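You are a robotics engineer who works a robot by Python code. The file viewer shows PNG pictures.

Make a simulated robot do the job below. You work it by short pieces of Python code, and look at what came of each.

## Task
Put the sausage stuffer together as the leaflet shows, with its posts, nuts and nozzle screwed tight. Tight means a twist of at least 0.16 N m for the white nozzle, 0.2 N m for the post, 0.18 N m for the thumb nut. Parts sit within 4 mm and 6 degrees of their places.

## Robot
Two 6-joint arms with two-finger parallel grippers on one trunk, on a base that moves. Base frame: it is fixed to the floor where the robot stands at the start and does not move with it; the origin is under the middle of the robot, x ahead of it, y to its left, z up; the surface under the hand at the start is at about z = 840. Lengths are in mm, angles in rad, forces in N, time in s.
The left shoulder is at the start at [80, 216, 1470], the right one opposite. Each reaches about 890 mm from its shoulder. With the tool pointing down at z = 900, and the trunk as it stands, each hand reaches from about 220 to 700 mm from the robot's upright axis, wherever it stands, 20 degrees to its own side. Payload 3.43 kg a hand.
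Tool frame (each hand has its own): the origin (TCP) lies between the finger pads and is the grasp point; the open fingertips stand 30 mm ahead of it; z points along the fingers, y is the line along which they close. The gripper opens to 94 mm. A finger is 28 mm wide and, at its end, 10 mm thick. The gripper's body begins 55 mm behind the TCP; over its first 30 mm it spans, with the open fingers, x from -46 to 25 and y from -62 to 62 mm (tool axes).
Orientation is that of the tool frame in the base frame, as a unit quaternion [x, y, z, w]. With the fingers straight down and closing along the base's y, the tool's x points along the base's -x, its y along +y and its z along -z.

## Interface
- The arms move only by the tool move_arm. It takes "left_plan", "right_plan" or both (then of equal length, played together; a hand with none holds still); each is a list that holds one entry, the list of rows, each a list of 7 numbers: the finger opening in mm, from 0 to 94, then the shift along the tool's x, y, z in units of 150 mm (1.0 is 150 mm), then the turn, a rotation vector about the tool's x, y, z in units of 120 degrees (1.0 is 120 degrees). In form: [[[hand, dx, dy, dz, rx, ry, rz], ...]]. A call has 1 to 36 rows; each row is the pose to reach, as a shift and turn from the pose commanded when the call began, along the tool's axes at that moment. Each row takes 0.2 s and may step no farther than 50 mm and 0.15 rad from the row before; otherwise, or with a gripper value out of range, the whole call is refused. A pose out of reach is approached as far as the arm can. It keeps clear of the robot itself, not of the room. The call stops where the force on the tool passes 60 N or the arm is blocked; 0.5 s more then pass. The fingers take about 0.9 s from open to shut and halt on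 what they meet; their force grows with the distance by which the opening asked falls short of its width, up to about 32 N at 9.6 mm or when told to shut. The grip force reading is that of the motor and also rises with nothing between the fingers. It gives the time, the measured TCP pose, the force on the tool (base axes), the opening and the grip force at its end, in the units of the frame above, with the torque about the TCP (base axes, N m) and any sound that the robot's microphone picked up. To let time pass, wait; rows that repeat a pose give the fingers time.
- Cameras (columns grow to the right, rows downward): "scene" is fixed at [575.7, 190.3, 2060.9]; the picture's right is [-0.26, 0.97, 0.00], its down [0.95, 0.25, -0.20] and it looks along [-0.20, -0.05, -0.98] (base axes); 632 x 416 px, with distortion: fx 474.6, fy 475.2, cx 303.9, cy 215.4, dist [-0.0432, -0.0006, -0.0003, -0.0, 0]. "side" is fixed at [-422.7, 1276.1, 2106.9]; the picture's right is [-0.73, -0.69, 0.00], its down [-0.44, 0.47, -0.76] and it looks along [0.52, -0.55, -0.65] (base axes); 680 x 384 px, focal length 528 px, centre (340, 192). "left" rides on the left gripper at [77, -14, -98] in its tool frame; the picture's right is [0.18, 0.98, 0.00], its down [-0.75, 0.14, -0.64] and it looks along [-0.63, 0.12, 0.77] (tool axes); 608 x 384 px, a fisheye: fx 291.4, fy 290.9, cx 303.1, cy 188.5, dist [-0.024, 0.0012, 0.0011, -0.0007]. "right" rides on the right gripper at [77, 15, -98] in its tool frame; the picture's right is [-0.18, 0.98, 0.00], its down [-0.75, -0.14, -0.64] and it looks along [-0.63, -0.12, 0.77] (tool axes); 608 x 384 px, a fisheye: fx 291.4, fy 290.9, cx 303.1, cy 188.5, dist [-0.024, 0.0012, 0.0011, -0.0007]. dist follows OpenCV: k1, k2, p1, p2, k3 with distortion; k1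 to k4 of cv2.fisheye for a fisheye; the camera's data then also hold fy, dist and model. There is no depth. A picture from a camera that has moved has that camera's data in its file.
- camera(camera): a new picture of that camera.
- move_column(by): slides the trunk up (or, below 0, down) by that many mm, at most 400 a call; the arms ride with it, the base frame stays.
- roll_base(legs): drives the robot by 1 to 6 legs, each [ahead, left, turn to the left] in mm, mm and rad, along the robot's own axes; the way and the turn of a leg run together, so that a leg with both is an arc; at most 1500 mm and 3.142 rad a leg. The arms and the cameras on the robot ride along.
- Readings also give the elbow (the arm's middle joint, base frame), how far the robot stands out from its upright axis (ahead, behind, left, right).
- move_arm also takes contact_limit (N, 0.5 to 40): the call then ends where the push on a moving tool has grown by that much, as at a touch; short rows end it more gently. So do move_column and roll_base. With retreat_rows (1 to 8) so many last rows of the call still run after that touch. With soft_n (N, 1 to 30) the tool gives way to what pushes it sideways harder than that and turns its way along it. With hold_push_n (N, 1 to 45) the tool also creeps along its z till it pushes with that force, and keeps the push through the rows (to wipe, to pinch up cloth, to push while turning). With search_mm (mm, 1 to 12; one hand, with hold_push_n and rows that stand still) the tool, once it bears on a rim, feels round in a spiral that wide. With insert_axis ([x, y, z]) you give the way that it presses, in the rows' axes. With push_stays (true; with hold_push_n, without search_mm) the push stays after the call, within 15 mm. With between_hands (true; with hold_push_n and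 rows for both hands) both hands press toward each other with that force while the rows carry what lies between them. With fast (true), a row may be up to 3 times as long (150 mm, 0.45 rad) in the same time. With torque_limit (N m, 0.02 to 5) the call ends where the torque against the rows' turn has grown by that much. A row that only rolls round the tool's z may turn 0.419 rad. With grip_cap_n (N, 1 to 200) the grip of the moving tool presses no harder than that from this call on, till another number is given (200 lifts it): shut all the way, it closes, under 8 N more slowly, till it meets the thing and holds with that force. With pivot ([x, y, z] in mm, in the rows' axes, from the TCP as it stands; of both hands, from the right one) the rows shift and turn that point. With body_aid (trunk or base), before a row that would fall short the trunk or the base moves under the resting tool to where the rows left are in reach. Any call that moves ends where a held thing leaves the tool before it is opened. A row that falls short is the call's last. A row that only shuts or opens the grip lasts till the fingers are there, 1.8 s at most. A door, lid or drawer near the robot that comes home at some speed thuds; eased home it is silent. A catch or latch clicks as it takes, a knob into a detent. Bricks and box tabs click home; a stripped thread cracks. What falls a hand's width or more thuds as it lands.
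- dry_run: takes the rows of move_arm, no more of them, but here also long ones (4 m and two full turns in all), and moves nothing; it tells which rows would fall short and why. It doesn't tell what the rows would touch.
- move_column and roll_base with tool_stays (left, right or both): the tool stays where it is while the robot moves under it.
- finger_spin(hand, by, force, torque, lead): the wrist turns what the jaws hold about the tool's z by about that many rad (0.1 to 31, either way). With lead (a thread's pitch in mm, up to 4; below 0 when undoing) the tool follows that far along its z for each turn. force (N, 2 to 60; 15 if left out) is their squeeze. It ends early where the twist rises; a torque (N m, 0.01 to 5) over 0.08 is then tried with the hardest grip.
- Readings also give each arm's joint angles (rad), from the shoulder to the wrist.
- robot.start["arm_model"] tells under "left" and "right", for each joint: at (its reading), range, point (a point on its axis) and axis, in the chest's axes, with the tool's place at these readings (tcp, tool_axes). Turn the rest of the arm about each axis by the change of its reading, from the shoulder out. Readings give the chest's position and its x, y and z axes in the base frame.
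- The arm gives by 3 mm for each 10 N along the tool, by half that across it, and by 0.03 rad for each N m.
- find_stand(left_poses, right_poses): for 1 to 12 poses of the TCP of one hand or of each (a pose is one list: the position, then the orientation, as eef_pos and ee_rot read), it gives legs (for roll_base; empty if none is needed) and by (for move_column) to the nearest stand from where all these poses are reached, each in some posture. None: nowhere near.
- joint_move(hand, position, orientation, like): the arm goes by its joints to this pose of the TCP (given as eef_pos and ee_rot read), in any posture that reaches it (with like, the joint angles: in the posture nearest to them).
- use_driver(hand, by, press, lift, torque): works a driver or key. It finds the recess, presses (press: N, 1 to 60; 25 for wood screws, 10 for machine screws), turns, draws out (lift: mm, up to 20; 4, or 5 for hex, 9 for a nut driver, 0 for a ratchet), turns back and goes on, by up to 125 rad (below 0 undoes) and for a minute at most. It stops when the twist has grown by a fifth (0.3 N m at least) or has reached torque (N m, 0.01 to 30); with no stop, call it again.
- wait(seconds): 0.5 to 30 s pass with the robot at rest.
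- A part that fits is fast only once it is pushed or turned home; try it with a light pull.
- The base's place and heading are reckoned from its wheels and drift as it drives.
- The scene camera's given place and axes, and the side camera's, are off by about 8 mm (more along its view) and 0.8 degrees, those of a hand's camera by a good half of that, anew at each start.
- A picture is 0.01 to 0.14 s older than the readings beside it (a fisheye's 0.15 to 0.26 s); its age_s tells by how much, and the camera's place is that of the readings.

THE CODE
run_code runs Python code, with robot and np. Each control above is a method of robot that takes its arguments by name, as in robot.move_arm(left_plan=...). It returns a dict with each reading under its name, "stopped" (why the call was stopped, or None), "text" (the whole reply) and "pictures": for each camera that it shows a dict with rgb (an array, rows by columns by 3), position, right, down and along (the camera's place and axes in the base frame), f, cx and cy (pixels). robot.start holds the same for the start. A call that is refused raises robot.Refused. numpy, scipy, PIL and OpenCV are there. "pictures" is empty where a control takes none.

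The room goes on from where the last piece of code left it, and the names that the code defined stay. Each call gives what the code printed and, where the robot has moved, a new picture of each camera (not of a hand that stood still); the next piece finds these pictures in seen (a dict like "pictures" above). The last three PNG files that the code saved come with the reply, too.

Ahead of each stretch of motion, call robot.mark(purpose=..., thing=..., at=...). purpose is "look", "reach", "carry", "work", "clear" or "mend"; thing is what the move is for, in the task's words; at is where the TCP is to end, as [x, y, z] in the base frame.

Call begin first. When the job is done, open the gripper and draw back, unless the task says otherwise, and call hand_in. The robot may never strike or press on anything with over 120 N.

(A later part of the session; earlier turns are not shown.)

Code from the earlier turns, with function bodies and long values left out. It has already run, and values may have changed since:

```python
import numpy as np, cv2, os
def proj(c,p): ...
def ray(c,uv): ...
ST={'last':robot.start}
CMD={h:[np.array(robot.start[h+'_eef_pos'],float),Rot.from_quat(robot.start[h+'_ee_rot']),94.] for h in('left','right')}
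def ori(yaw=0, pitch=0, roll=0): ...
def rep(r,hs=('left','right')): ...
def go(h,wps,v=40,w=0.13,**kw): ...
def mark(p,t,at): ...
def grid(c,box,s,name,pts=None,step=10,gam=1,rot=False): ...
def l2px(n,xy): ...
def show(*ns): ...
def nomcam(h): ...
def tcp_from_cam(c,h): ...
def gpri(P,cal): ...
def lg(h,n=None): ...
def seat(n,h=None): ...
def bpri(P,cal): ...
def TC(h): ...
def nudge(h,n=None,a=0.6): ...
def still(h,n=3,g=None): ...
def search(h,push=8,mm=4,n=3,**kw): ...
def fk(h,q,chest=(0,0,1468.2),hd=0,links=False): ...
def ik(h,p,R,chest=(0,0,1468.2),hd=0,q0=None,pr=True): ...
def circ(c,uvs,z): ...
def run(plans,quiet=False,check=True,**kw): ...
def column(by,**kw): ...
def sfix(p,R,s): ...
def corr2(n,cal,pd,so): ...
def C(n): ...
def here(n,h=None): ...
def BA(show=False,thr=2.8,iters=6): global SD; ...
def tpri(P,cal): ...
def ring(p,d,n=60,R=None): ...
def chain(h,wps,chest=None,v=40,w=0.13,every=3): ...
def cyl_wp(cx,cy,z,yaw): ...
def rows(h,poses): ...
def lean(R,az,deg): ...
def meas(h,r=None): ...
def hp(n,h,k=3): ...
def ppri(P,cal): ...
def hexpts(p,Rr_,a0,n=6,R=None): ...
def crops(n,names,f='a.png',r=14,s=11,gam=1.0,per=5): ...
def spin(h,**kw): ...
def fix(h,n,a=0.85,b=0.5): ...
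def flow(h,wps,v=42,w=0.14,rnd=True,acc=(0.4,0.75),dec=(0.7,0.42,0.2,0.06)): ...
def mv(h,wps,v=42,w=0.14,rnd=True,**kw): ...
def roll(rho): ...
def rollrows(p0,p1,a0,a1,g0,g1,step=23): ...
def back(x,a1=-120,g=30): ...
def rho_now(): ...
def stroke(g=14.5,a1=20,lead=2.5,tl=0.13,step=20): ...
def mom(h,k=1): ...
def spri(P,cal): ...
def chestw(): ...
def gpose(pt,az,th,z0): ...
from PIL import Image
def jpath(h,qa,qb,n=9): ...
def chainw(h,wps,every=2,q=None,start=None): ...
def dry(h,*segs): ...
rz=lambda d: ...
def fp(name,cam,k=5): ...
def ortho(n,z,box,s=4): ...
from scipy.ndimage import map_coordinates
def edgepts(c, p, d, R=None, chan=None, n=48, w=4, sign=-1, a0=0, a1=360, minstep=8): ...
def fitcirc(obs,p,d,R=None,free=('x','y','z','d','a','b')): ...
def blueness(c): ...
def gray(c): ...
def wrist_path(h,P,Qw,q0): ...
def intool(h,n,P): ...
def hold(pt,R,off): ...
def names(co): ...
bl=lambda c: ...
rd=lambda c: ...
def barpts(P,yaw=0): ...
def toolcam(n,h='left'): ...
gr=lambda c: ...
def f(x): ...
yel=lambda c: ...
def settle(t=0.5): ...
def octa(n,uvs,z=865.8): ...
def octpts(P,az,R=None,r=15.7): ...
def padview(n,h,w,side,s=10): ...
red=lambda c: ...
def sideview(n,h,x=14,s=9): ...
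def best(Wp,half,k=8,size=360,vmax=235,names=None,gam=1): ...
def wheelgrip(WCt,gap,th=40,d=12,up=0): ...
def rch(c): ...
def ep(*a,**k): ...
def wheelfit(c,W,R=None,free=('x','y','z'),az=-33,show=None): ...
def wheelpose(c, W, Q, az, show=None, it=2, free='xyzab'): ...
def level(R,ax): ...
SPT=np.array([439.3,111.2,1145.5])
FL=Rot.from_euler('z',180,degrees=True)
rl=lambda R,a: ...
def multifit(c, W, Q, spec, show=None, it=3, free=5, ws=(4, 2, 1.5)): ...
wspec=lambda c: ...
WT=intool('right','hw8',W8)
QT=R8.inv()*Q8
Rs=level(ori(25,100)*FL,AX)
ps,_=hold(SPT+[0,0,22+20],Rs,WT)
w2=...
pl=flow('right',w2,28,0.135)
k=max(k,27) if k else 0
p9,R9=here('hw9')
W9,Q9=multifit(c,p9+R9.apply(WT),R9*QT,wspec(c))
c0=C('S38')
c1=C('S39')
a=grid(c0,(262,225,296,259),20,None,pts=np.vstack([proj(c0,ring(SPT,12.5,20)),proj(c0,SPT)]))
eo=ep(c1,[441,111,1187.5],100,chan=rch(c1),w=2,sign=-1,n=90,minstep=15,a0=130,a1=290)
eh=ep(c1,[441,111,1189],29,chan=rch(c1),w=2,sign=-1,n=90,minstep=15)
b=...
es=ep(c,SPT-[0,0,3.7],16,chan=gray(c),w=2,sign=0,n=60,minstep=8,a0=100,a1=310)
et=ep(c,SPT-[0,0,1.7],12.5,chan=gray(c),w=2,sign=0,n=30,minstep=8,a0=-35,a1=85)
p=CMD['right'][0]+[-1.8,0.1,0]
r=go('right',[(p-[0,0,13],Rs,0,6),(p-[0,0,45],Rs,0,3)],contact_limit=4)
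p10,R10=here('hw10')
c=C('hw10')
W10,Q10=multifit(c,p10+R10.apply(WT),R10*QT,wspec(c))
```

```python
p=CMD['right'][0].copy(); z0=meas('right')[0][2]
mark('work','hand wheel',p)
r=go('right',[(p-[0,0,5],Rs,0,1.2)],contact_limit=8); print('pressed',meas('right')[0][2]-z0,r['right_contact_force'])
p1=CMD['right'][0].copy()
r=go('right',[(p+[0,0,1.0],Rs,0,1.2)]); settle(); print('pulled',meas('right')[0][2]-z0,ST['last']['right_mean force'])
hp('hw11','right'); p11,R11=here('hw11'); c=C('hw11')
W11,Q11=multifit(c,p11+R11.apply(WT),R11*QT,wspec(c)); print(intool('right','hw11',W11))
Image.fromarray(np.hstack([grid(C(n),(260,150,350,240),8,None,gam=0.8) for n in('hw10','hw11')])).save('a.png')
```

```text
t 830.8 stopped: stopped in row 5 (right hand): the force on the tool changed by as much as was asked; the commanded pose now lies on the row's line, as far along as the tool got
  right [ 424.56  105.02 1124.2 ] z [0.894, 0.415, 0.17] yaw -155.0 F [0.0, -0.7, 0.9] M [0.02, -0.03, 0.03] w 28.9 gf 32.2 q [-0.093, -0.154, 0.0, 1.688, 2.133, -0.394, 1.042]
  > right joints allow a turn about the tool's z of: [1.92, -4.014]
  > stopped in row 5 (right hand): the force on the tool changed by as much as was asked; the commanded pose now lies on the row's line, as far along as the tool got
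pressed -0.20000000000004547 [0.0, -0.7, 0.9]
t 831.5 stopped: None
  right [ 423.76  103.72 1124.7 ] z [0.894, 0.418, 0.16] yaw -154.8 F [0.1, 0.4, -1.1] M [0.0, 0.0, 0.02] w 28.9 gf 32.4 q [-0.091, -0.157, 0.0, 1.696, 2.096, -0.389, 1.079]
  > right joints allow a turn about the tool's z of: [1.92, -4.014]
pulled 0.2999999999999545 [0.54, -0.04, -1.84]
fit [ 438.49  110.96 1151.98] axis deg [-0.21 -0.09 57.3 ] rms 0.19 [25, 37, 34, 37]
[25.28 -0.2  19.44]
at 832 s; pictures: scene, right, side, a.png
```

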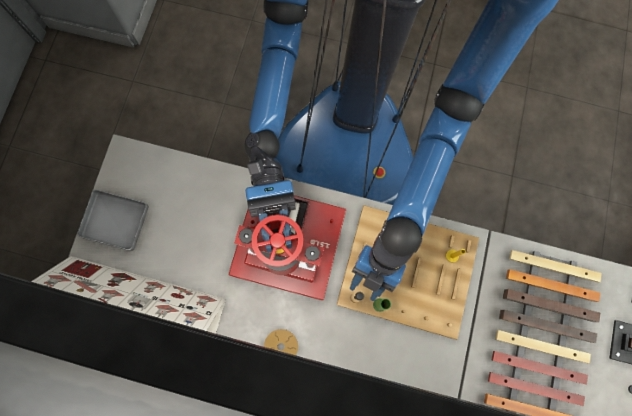

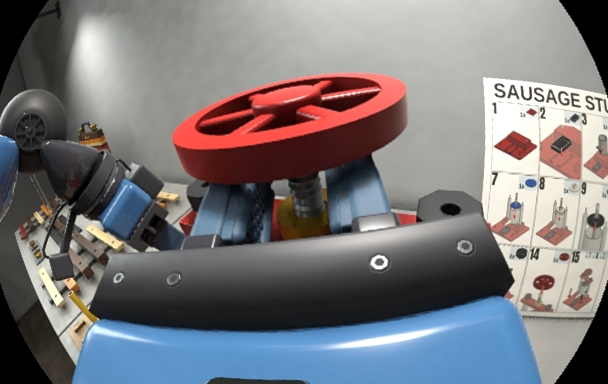

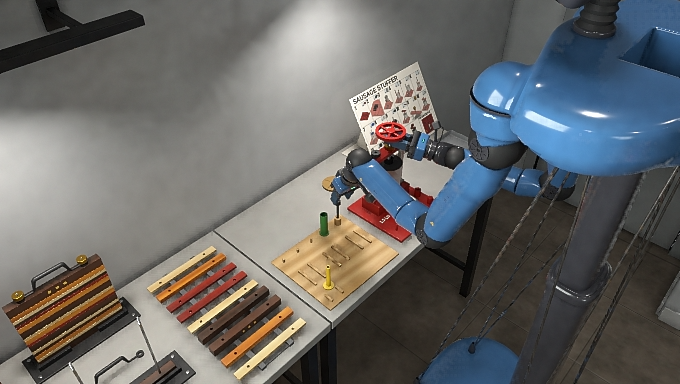

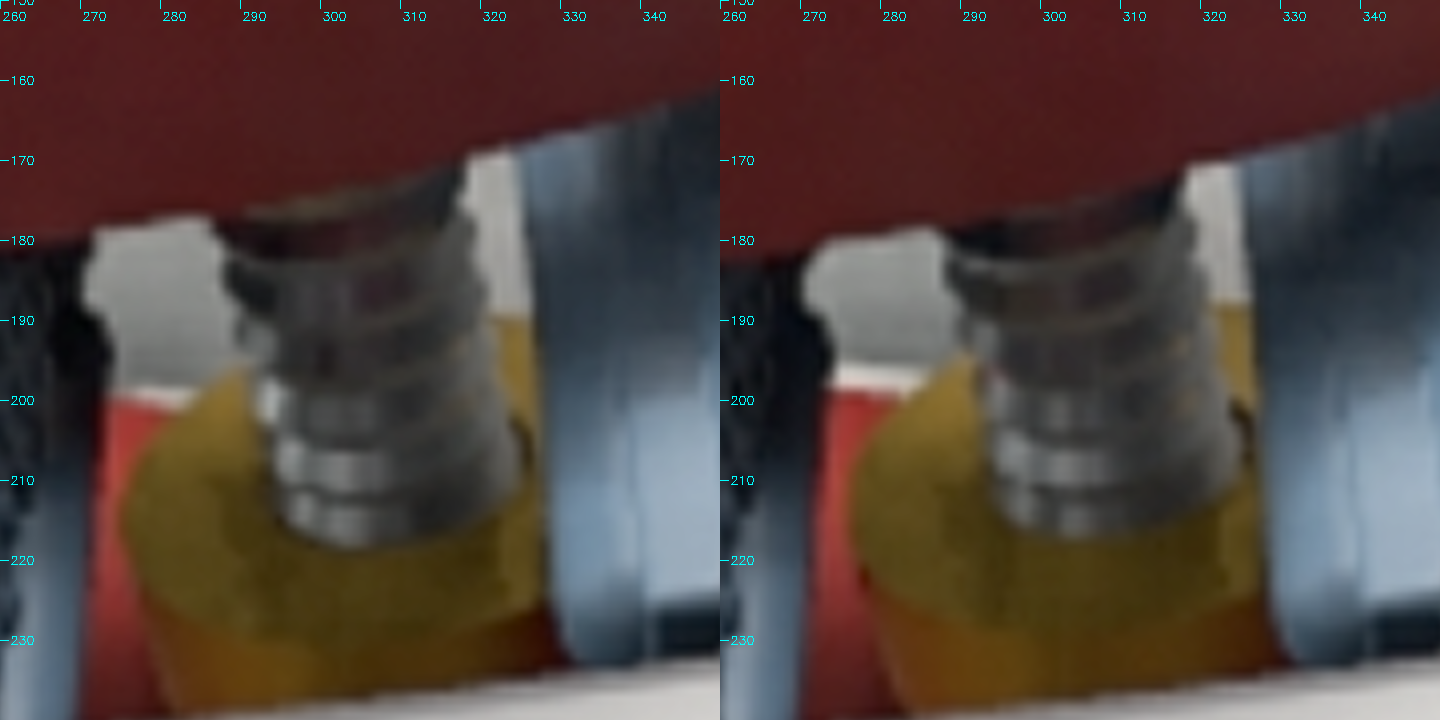

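```python
p=CMD['right'][0].copy(); z0=meas('right')[0][2]
mark('work','hand wheel',p)
r=go('right',[(p+[0,0,4],Rs,0,1.0)],contact_limit=3); settle(); print('pulled',meas('right')[0][2]-z0,CMD['right'][0][2]-p[2],ST['last']['right_mean force'])
hp('hw12','right'); p11,R11=here('hw12'); c=C('hw12')
W11,Q11=multifit(c,p11+R11.apply(WT),R11*QT,wspec(c)); print(intool('right','hw12',W11))
Image.fromarray(np.hstack([grid(C(n),(260,150,350,240),8,None,gam=0.8) for n in('hw11','hw12')])).save('a.png')
```

```text
t 833.1 stopped: stopped in row 3 (right hand): the force on the tool changed by as much as was asked; the commanded pose now lies on the row's line, as far along as the tool got
  right [ 423.76  104.12 1124.8 ] z [0.894, 0.418, 0.161] yaw -154.8 F [1.6, 0.4, -3.4] M [-0.02, 0.05, -0.03] w 28.8 gf 32.0 q [-0.093, -0.157, 0.0, 1.7, 2.094, -0.387, 1.08]
  > right joints allow a turn about the tool's z of: [1.92, -4.014]
  > stopped in row 3 (right hand): the force on the tool changed by as much as was asked; the commanded pose now lies on the row's line, as far along as the tool got
pulled 0.09999999999990905 -0.6000000000001364 [0.53, -0.48, -2.52]
fit [ 438.48  111.29 1152.05] axis deg [-0.3  -0.11 57.3 ] rms 0.19 [26, 39, 34, 37]
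[25.24 -0.16 19.41]
at 834 s; pictures: scene, side, a.png
```

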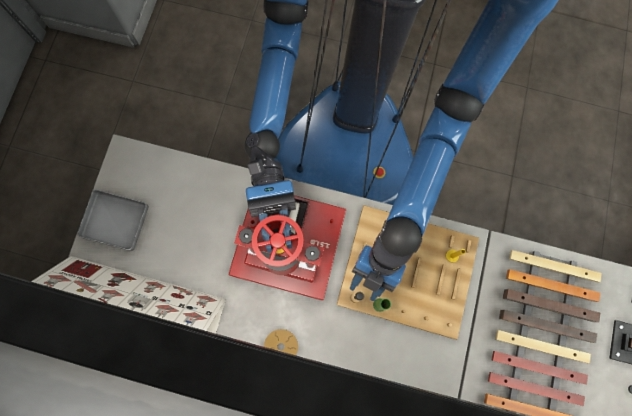

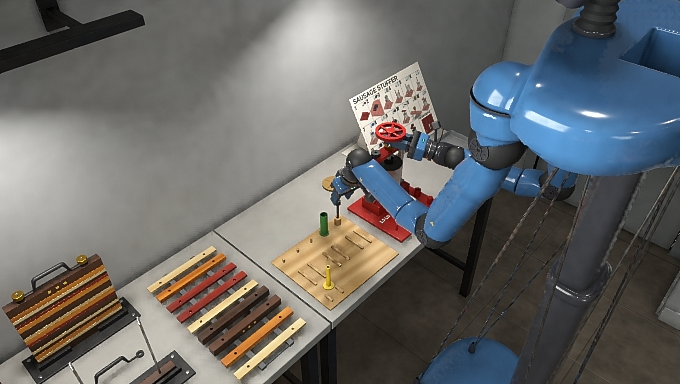

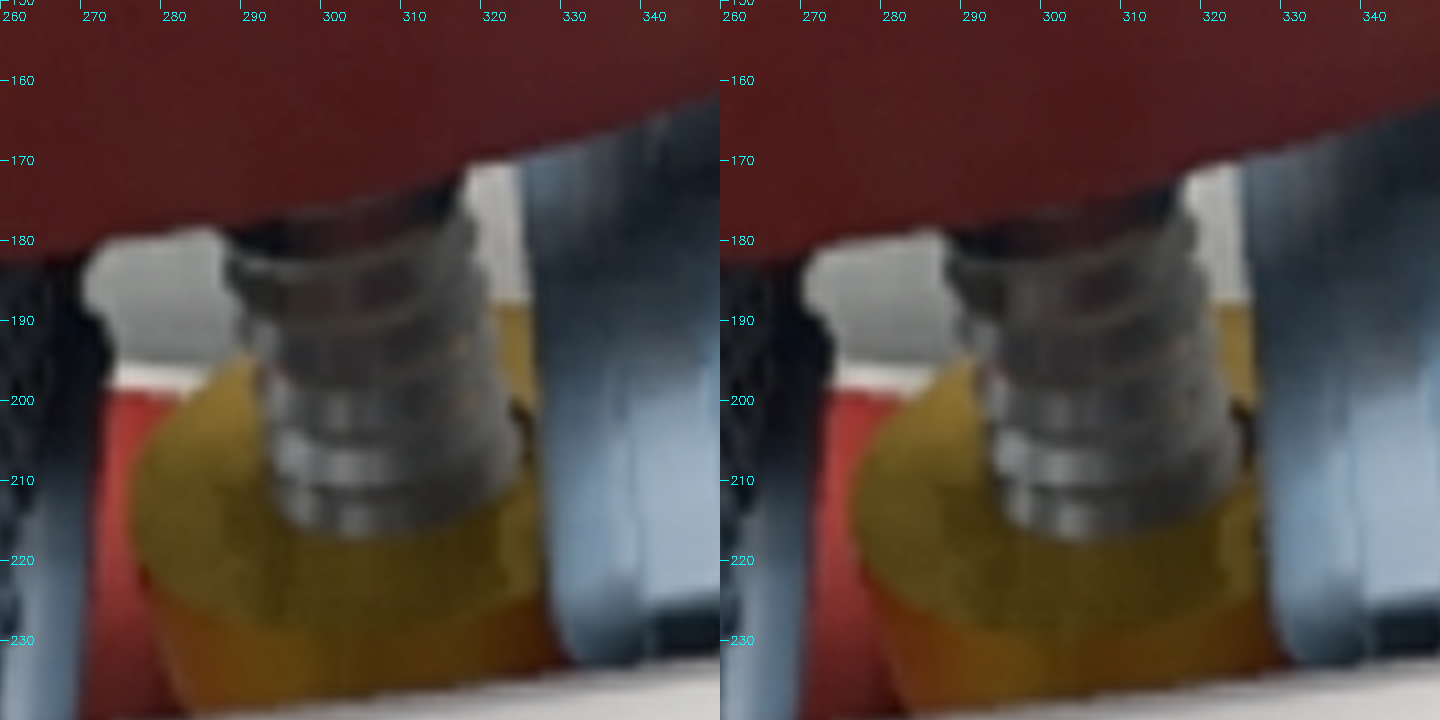

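```python
hp('pk2','left'); c=C('pk2'); lg('left','pk2')
pts=np.vstack([proj(c,ring([486,314.3,z],d,30)) for z,d in((951,17),(949,20),(933,20),(875,24),(846,24))]+[proj(c,ring([486.6,379.4,z],d,30)) for z,d in((932.2,23),(846,30))])
grid(c,(270,10,440,160),7,'a.png',pts=pts,gam=0.7)
pR=CMD['right'][0].copy(); f=np.array([np.cos(np.radians(25)),np.sin(np.radians(25)),0])
Rob=ori(62,76)*FL; pob=np.array([335,-150,965.])
wr=[(pR+[0,0,-3],Rs,50),(pR-f*75+[0,0,-8],Rs,50),([335,-70,1070],ori(42,92)*FL,50),(pob,Rob,50)]
chainw('right',wr,2); dry('right',wr);
```

```text
read-cmd / cam-cmd [ 0.82 -1.47  0.12] [-0.12  0.15 -0.02] [-0.44 -0.33 -0.1 ] [-0.06  0.13  0.04]
right [ 412.   99. 1122.] q [-0.07 -0.19  1.71  2.12 -0.41  1.05] err 0.0 elbow [ -86.  -13. 1139.]
right [ 361.   65. 1114.] q [ 0.06 -0.33  1.8   2.05 -0.56  1.11] err 0.0 elbow [-134.   -6. 1147.]
right [ 345.   -3. 1092.] q [ 0.45 -0.26  1.73  1.75 -1.05  1.39] err 0.0 elbow [-107.   15. 1143.]
right [ 336.  -71. 1063.] q [ 0.7  -0.1   1.53  1.61 -1.45  1.43] err 0.0 elbow [ -52.  -11. 1138.]
right [ 335. -119. 1006.] q [ 0.8   0.13  1.19  1.4  -1.7   1.29] err 0.0 elbow [   6.  -70. 1148.]
right [ 335. -144.  973.] q [ 0.82  0.29  0.92  1.25 -1.76  1.14] err 0.0 elbow [  42. -112. 1166.]
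right [ 335. -150.  965.] q [ 0.83  0.33  0.84  1.21 -1.77  1.1 ] err 0.0 elbow [  51. -122. 1172.]
every row is in reach
at 834 s; pictures: scene, side, a.png
```

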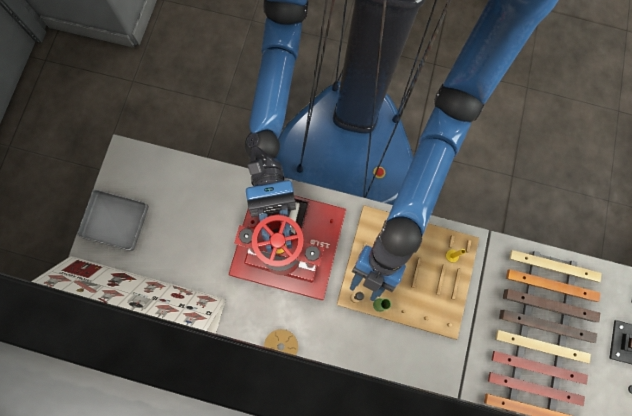

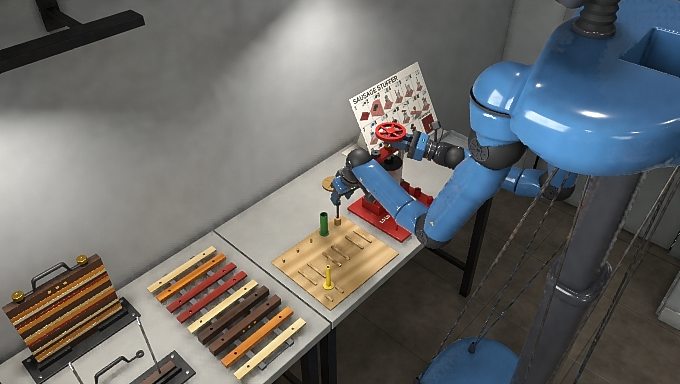

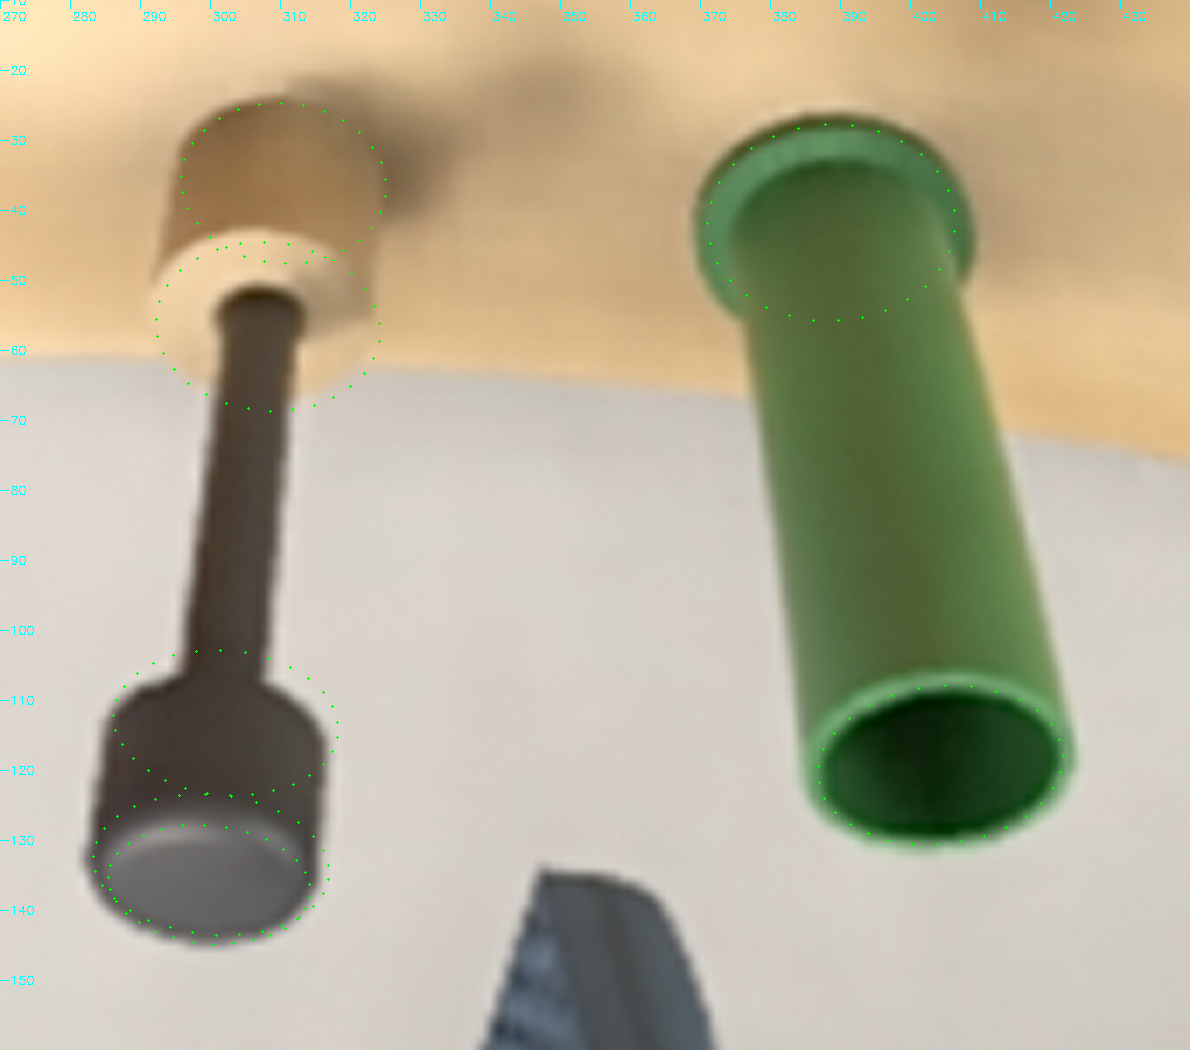

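```python
mark('clear','hand wheel',pob)
pr=[(pR,Rs,36),(pR+[0,0,-1],Rs,44),(pR+[0,0,-3.5],Rs,44),(pR+[0,0,-6]-f*2,Rs,44),(pR+[0,0,-8]-f*10,Rs,44)]
old=CMD['right']; CMD['right']=list(pr[-1])
pr+=flow('right',[(pR-f*78+[0,0,-16],Rs,44,26),([335,-70,1065],ori(42,92)*FL,50),(pob,Rob,50)],v=36,acc=(0.6,0.9)); CMD['right']=old
nudge('left','pk2',0.6)
PK=np.array([486,313.7,942.5]); pg,Rp=gpose(PK,-12,25,18)
pl=flow('left',[(pg,Rp,36)],v=11); pl=[tuple(CMD['left'])]*(len(pr)-len(pl))+pl
print(len(pr),len(pl))
r=run({'right':pr,'left':pl}); settle()
hp('pk3','left'); hp('ob39','right'); fp('S41','scene'); lg('left','pk3')
c=C('pk3'); pts=np.vstack([proj(c,ring([486,313.7,z],d,30)) for z,d in((951,17),(949,19.5),(936,19.5),(873,24),(846,24))])
grid(c,(240,10,380,170),6,'a.png',pts=pts,gam=0.7);
```

```text
19 19
t 837.8 stopped: None
  right [ 336.9  -149.96  967.6 ] z [0.46, 0.854, -0.241] yaw -118.2 F [-0.1, 0.3, 0.1] M [-0.01, -0.02, -0.01] w 49.6 gf 0.1 q [0.82, 0.332, 0.0, 0.852, 1.216, -1.766, 1.103]
  left [478.12 314.13 957.7 ] z [0.411, -0.092, -0.907] yaw -12.2 F [-0.1, -0.2, -0.3] M [-0.01, 0.0, 0.01] w 36.5 gf 0.0 q [-0.201, 0.295, 0.0, 1.325, 0.01, -1.187, -0.017]
  > left joints allow a turn about the tool's z of: [2.967, -2.967]
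  > right joints allow a turn about the tool's z of: [1.745, -4.014]
read-cmd / cam-cmd [-0.34 -1.25 -0.91] [-0.2   0.16 -0.16] [ 0.05  0.38 -1.9 ] [-0.13  0.17 -0.09]
at 838 s; pictures: scene, right, left, side, a.png
```

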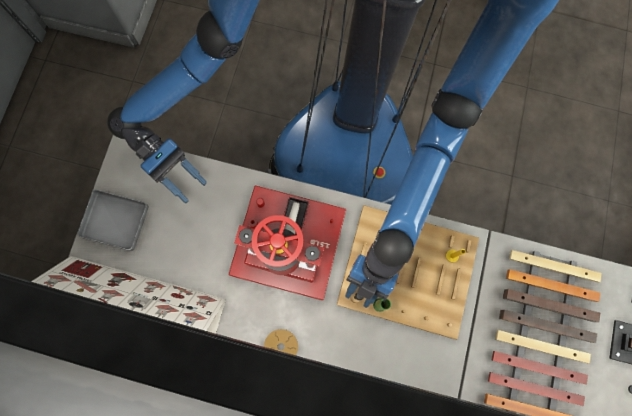

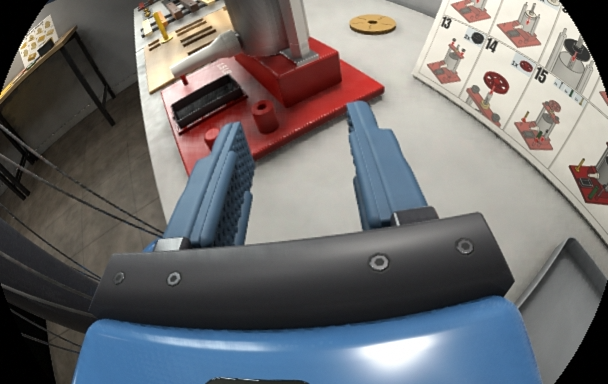

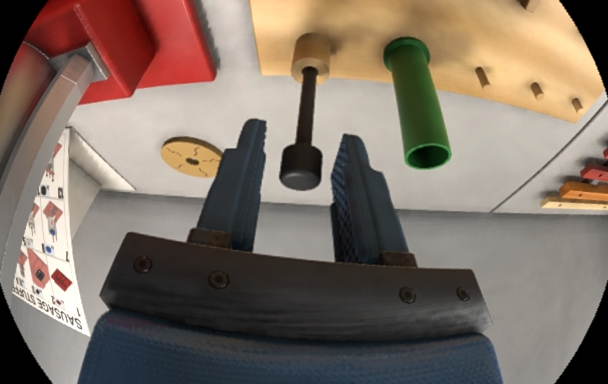

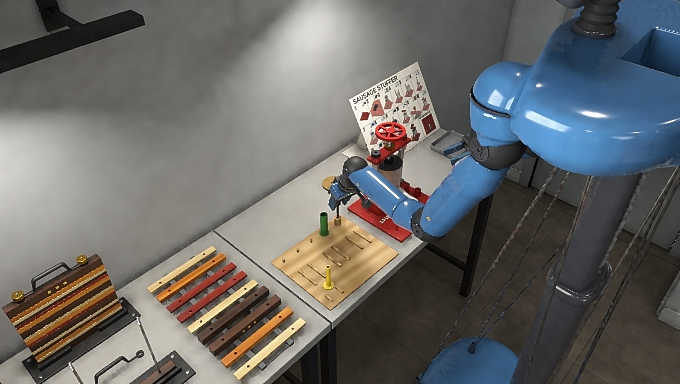

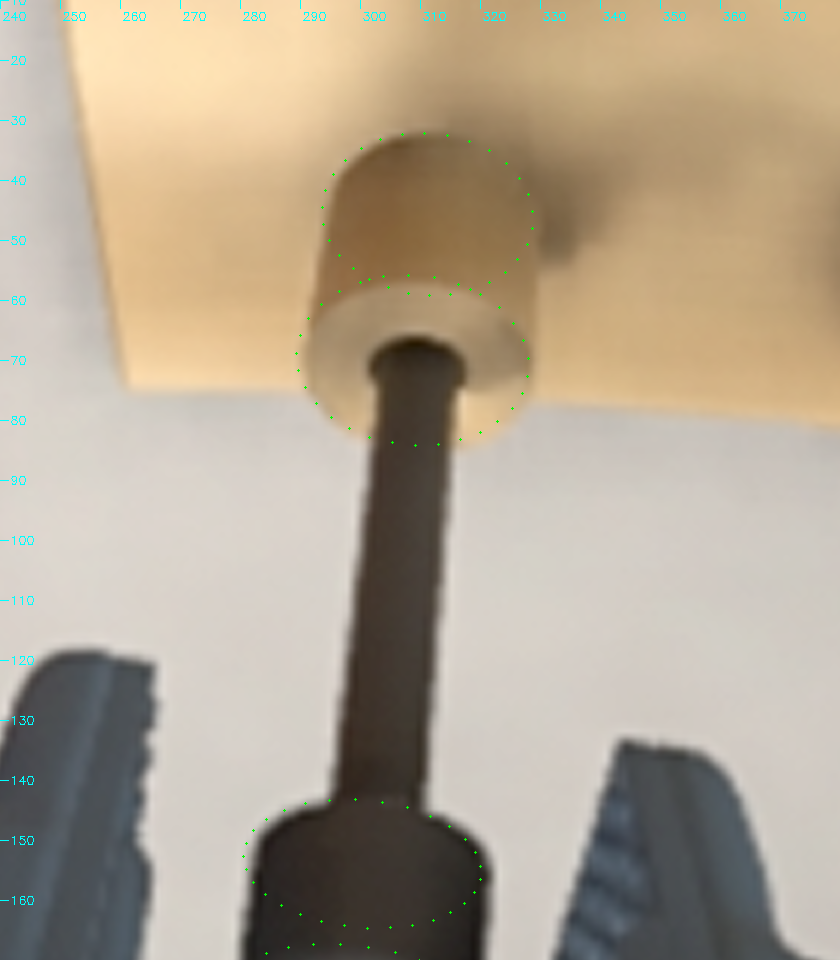

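```python
p=CMD['left'][0].copy()
mark('reach','pricker',p)
r=run({'left':[(p,Rp,26),(p,Rp,0),(p,Rp,0),(p,Rp,0)]},grip_cap_n=200)
assert 15<r['left_grip_width']<21
SK=np.array([369.8,14.3,883.8]); Rq=ori(-25,25)
ph,_=gpose(SK+[0,0,14+96.5],-25,25,18)
wps=[(p+[0,0,42],Rp,0,12),([440,295,1050],ori(-14,25),0,28),([342,200,1080],ori(-20,25),0),([335,85,1078],Rq,0),(ph+[-8,5,32],Rq,0,26),(ph,Rq,0,14)]
mark('carry','pricker',ph)
chainw('left',wps,4)
mv('left',wps,v=34); settle()
hp('pk4','left'); hp('ob40','right'); fp('S42','scene'); lg('left','pk4')
c=C('pk4'); p4,R4=here('pk4'); K=p4+R4.apply([0,0,18])
a=grid(c,(260,0,360,200),4.5,None,pts=np.vstack([proj(c,ring(SK,d,30)) for d in(10,24)]+[proj(c,[K-[0,0,k] for k in np.arange(0,97,6)])]),gam=0.7)
c=C('ob40'); b=grid(c,(220,20,320,140),7.5,None,pts=np.vstack([proj(c,ring(SK,d,30)) for d in(10,24)]+[proj(c,[K-[0,0,k] for k in np.arange(0,97,6)])]),gam=0.7)
Image.fromarray(np.hstack([a,b])).save('a.png')
```

```text
t 839.9 stopped: None
  left [478.52 313.93 958.2 ] z [0.411, -0.092, -0.907] yaw -12.2 F [-0.6, 0.3, 0.4] M [-0.03, 0.04, 0.05] w 18.1 gf 32.9 q [-0.201, 0.297, 0.0, 1.325, 0.009, -1.189, -0.016]
  > left_mean force: [-0.02, 0.34, 0.48]
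  > right_mean force: [0.04, 0.1, 0.28]
  > left joints allow a turn about the tool's z of: [2.967, -2.967]
left [479. 315. 964.] q [-0.2   0.29  1.34  0.01 -1.2  -0.02] err 0.0 elbow [  80.  394. 1166.]
left [ 469.  310. 1013.] q [-0.21  0.27  1.52  0.01 -1.36 -0.01] err 0.0 elbow [  73.  394. 1163.]
left [ 377.  234. 1069.] q [-0.44  0.14  1.89 -0.05 -1.59  0.11] err 0.0 elbow [  21.  386. 1148.]
left [ 337.   90. 1076.] q [-0.76  0.26  1.75 -0.13 -1.59  0.29] err 0.0 elbow [  37.  334. 1161.]
left [ 358.   20. 1029.] q [-0.83  0.41  1.37 -0.16 -1.38  0.39] err 0.0 elbow [  64.  291. 1184.]
left [ 363.   18. 1011.] q [-0.83  0.42  1.3  -0.16 -1.31  0.39] err 0.0 elbow [  67.  288. 1187.]
t 844.7 stopped: None
  left [ 361.65   17.19 1011.8 ] z [0.381, -0.177, -0.908] yaw -25.2 F [0.3, -0.4, 0.2] M [0.01, -0.01, 0.0] w 18.1 gf 31.7 q [-0.827, 0.422, 0.0, 1.3, -0.164, -1.319, 0.391]
  > left joints allow a turn about the tool's z of: [3.316, -2.618]
read-cmd / cam-cmd [-1.06 -0.33  1.49] [ 0.19  0.1  -0.16] [0.04 0.86 0.89] [ 0.02  0.06 -0.14]
at 845 s; pictures: scene, left, side, a.png
```

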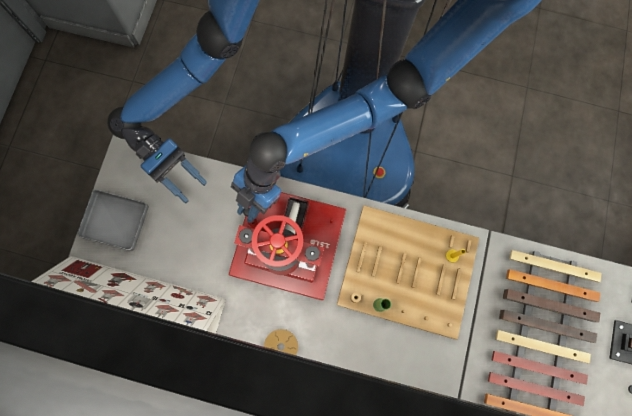

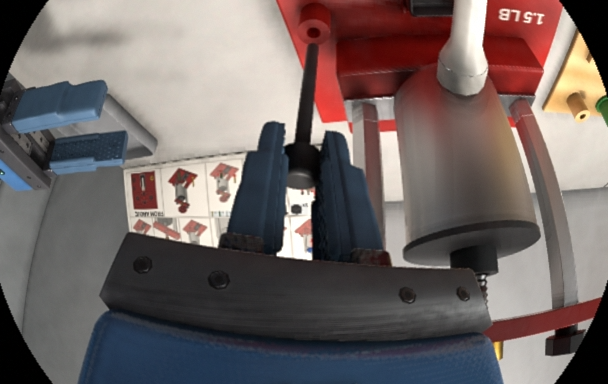

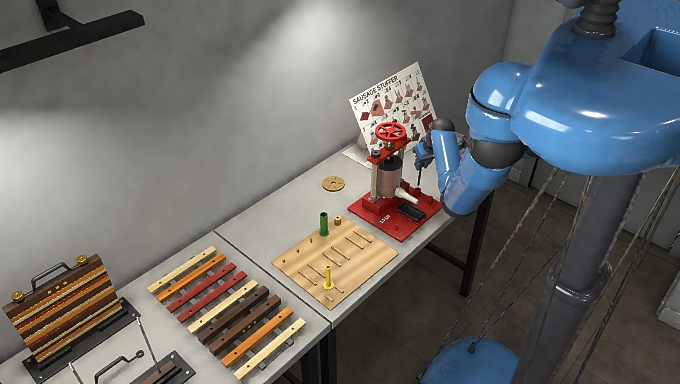

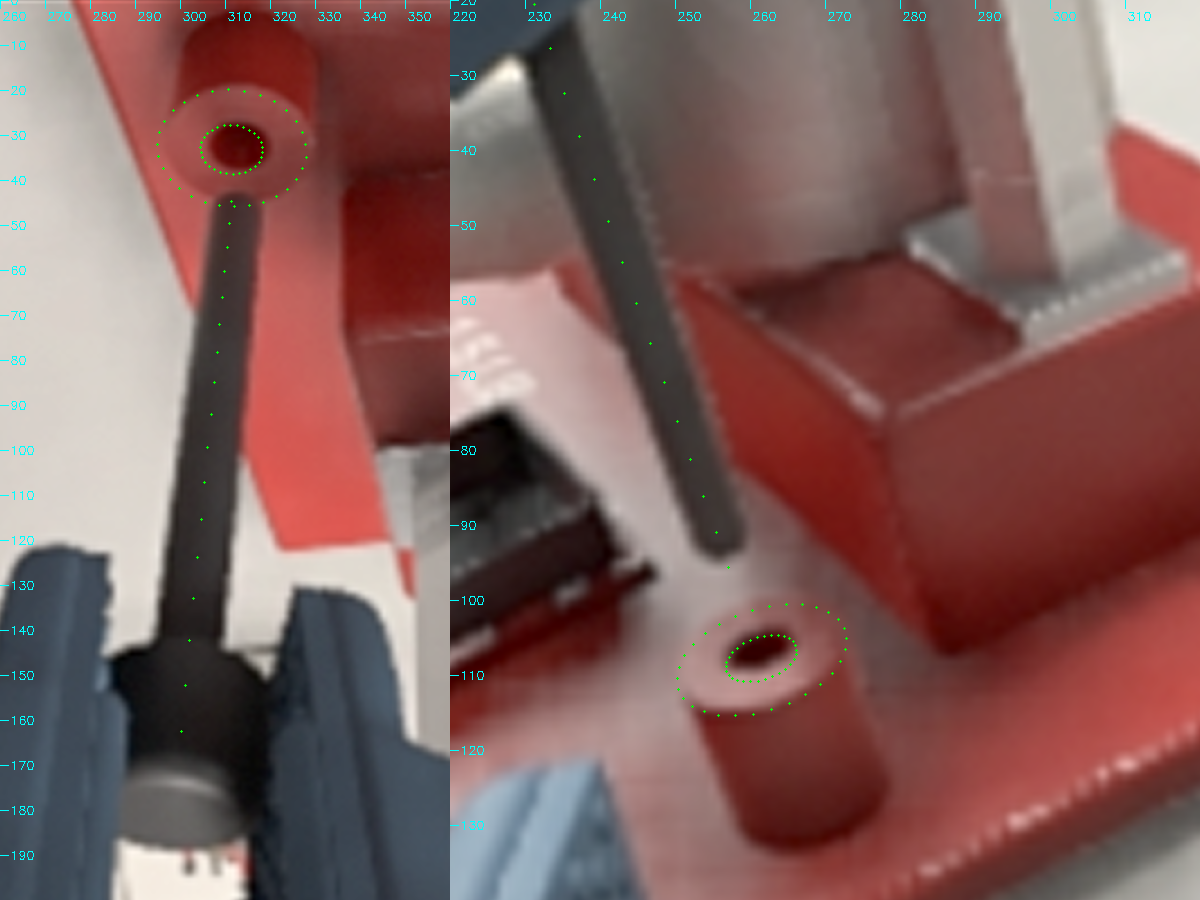

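```python
def rodplane(c,A,B,d,chan,sign=0,n=24,w=3.5,ms=5):
    # mid-plane of a rod near the 3D segment A-B: returns plane normal, edge points, apparent diameter
    A=np.array(A,float);B=np.array(B,float); L=[];Rr=[];D=[]
    for t in np.linspace(0,1,n):
        P=A+(B-A)*t; s=np.cross(B-A,P-c['position']); s/=np.linalg.norm(s); got=[]
        for k in(-1,1):
            q=proj(c,P+k*s*d/2)[0]; nn=proj(c,P+k*s*(d/2+1))[0]-q; nn/=np.linalg.norm(nn); ss=np.arange(-w,w+.01,.1)
            v=map_coordinates(chan,[q[1]+ss*nn[1],q[0]+ss*nn[0]],order=3,mode='nearest'); g=np.gradient(v,ss); g=sign*g if sign else abs(g); i=np.argmax(g)
            if 2<i<len(ss)-3 and g[i]>ms: got.append(q+ss[i]*nn)
        if len(got)==2:
            r0,r1=[ray(c,g_)/np.linalg.norm(ray(c,g_)) for g_ in got]; L.append(got); Rr.append((r0+r1)/np.linalg.norm(r0+r1)); D.append(np.linalg.norm(r0-r1)*np.linalg.norm(P-c['position']))
    Rr=np.array(Rr); D=np.array(D); ok=abs(D-np.median(D))<0.45
    nrm=np.linalg.svd(Rr[ok])[2][-1]; return nrm,np.array(L)[ok].reshape(-1,2),np.median(D)
def rodoff(cs,planes,Ps):
    # offset (x,y) of the rod from target points Ps (one per camera, as that camera sees it)
    A=np.array([n[:2] for n in planes]); b=np.array([-n@(P-c['position']) for c,n,P in zip(cs,planes,Ps)])
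    ax=np.cross(planes[0],planes[1]); ax/=ax[2]
    return np.linalg.solve(A,b).round(2),np.degrees(ax[:2]).round(2)
cl,cr=C('pk4'),C('ob40')
nl,el,dl=rodplane(cl,K-[0,0,25],K-[0,0,88],8,gray(cl),1); nr,er,dr=rodplane(cr,K-[0,0,22],K-[0,0,86],8,gray(cr),0,w=2.5); print(dl,dr,len(el),len(er))
Ps=[];es=[]
for c in(cl,cr):
    e=ep(c,SK,10,chan=rd(c),w=2.2,sign=1,n=30,minstep=8); Ps.append(fitcirc([(c,e)],SK,10,free=('x','y','d'))[0]); es.append(e)
print(rodoff([cl,cr],[nl,nr],Ps))
Image.fromarray(np.hstack([grid(cl,(260,0,360,200),4.5,None,pts=np.vstack([el,es[0]]),gam=0.7),grid(cr,(220,20,320,140),7.5,None,pts=np.vstack([er,es[1]]),gam=0.7)])).save('a.png')
```

```text
8.053259549023638 7.103760623889682 42 38
{'x': 369.32, 'y': 15.67, 'z': 883.8, 'd': 9.7, 'a': 0.0, 'b': 0.0} rms 0.07 n 26
{'x': 370.42, 'y': 16.37, 'z': 883.8, 'd': 9.57, 'a': 0.0, 'b': 0.0} rms 0.09 n 30
(array([-0.13,  1.06]), array([-0.23, -0.86]))
at 845 s; pictures: a.png
```

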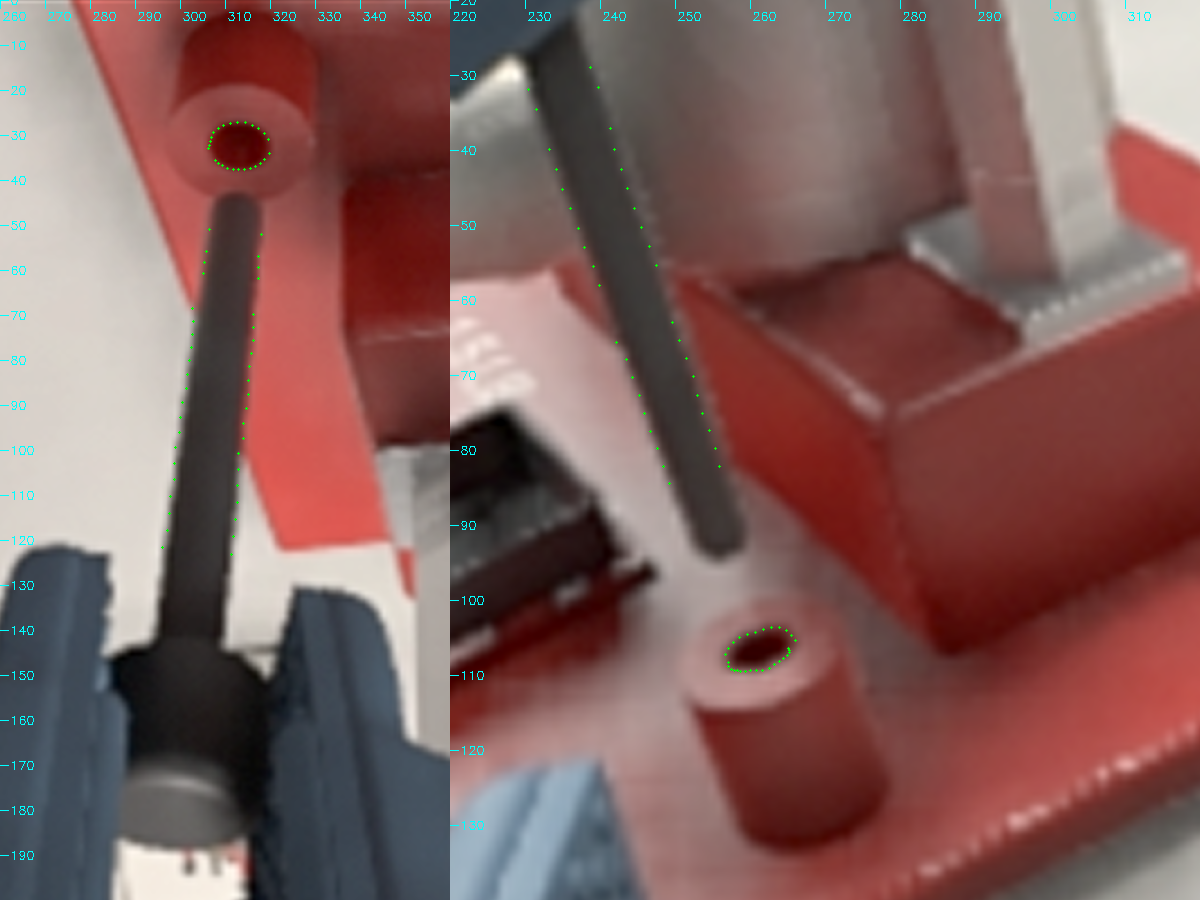

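```python
p=CMD['left'][0]+[0.1,-0.7,0]; z0=meas('left')[0][2]
mark('carry','pricker',p-[0,0,44])
r=go('left',[(p-[0,0,12],Rq,0,6),(p-[0,0,54],Rq,0,4)],contact_limit=4); settle()
print('down',z0-meas('left')[0][2],ST['last']['left_mean force'])
hp('pk5','left'); hp('ob41','right')
Image.fromarray(np.hstack([grid(C('pk5'),(260,0,360,200),4.5,None,gam=0.7),grid(C('ob41'),(220,20,320,140),7.5,None,gam=0.7)])).save('a.png')
```

```text
t 848.4 stopped: stopped in row 13 (left hand): the force on the tool changed by as much as was asked; the commanded pose now lies on the row's line, as far along as the tool got
  left [363.75  16.19 966.4 ] z [0.378, -0.179, -0.908] yaw -25.3 F [0.2, -0.3, 1.7] M [0.05, -0.02, 0.01] w 18.1 gf 31.3 q [-0.827, 0.431, 0.0, 1.147, -0.171, -1.176, 0.415]
  > left joints allow a turn about the tool's z of: [3.316, -2.443]
  > stopped in row 13 (left hand): the force on the tool changed by as much as was asked; the commanded pose now lies on the row's line, as far along as the tool got
down 45.700000000000045 [-0.24, -0.1, 1.08]
at 849 s; pictures: scene, left, side, a.png
```

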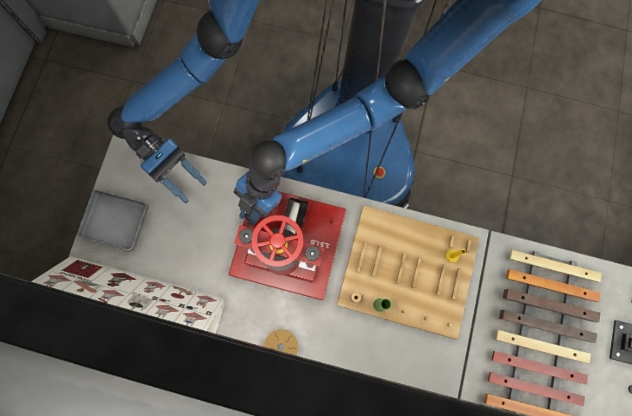

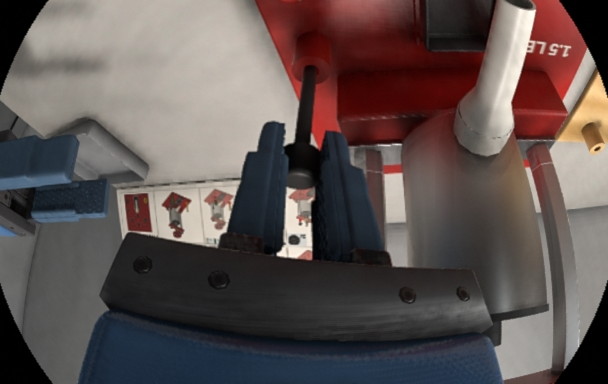

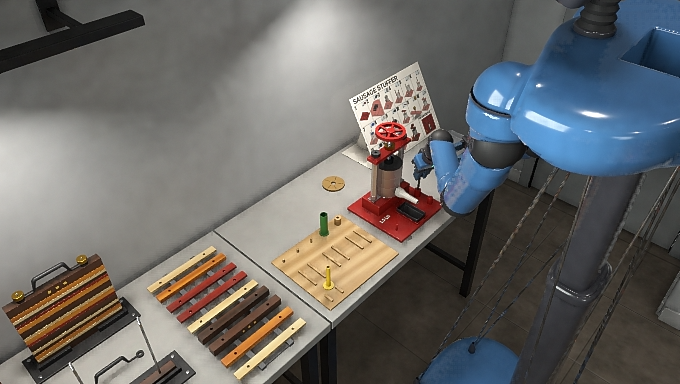

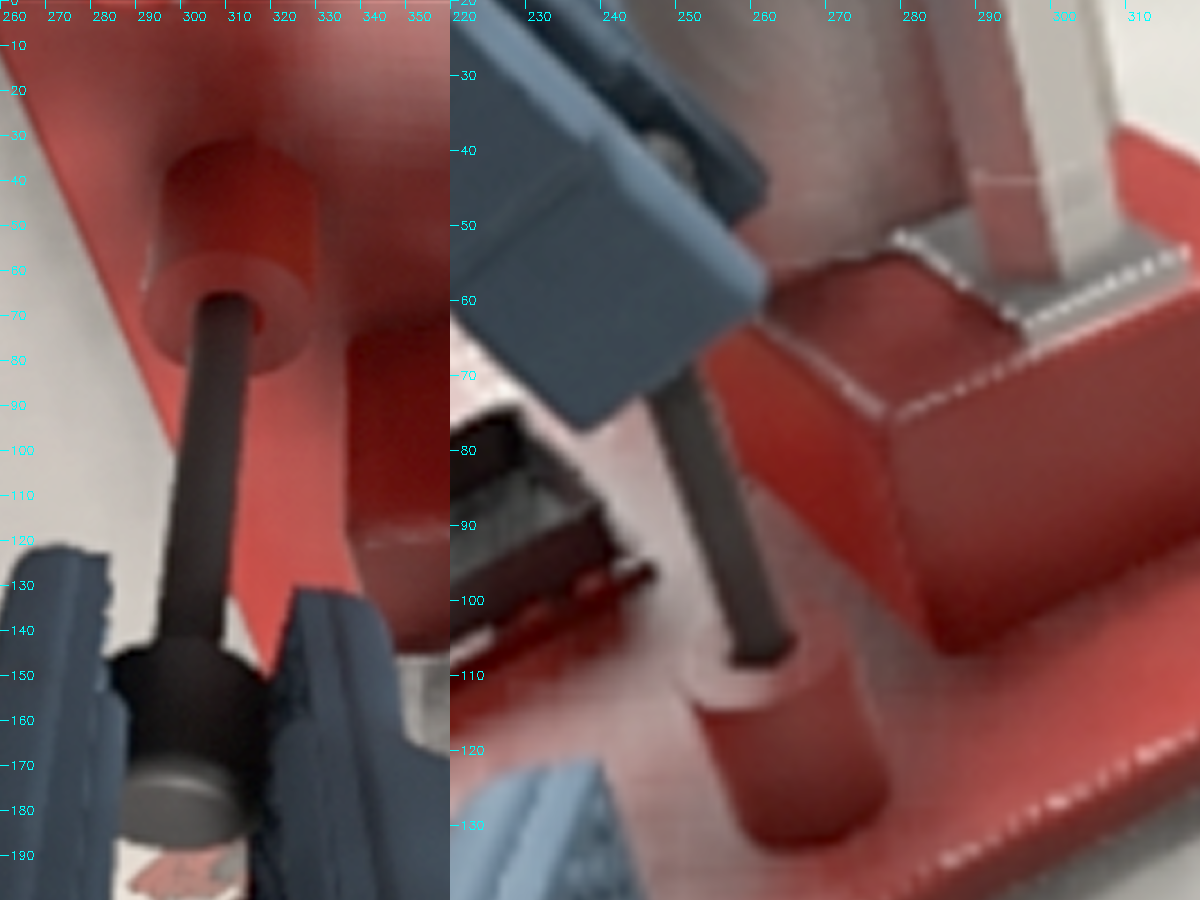

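```python
p=CMD['left'][0].copy(); z0=meas('left')[0][2]
mark('work','pricker',p)
r=go('left',[(p-[0,0,6],Rq,0,1.5)],contact_limit=8); print('pressed',meas('left')[0][2]-z0,r['left_contact_force'])
Image.fromarray(np.vstack([best([312.7,16.9,870],35,8),best([312.6,208.5,868],35,8)])).save('a.png')
Image.fromarray(best([317.8,533.6,890],60,8)).save('b.png')
```

```text
t 850.4 stopped: stopped in row 4 (left hand): the force on the tool changed by as much as was asked; the commanded pose now lies on the row's line, as far along as the tool got
  left [362.95  16.19 966.7 ] z [0.388, -0.173, -0.905] yaw -24.9 F [0.0, 1.2, 1.6] M [0.01, 0.03, 0.02] w 18.1 gf 32.0 q [-0.833, 0.429, 0.0, 1.147, -0.182, -1.175, 0.428]
  > left joints allow a turn about the tool's z of: [3.316, -2.443]
  > stopped in row 4 (left hand): the force on the tool changed by as much as was asked; the commanded pose now lies on the row's line, as far along as the tool got
pressed 0.3000000000000682 [0.0, 1.2, 1.6]
[(172, 'n4', 45), (178, 'tray4', 45), (209, 'n1', 37), (210, 'tray3', 52), (227, 'hw7', -13), (228, 'hw6', -1), (234, 'tray7', 60), (239, 'n6', 18)]
[(154, 'ld2', 16), (162, 'tray4', 52), (172, 'ld1', 26), (198, 'tray3', 58), (207, 'n1', 38), (225, 'tray7', 66), (288, 'bu2', 18), (302, 'nb1', 29)]
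[(94, 'bl2', 40), (119, 'wh2', 8), (126, 'bl1', 55), (136, 'wh1', 24), (158, 'wa2b', 21), (164, 'nb2', 32), (179, 'wa1a', 31), (179, 'wa2a', 31)]
at 850 s; pictures: scene, side, a.png, b.png
```

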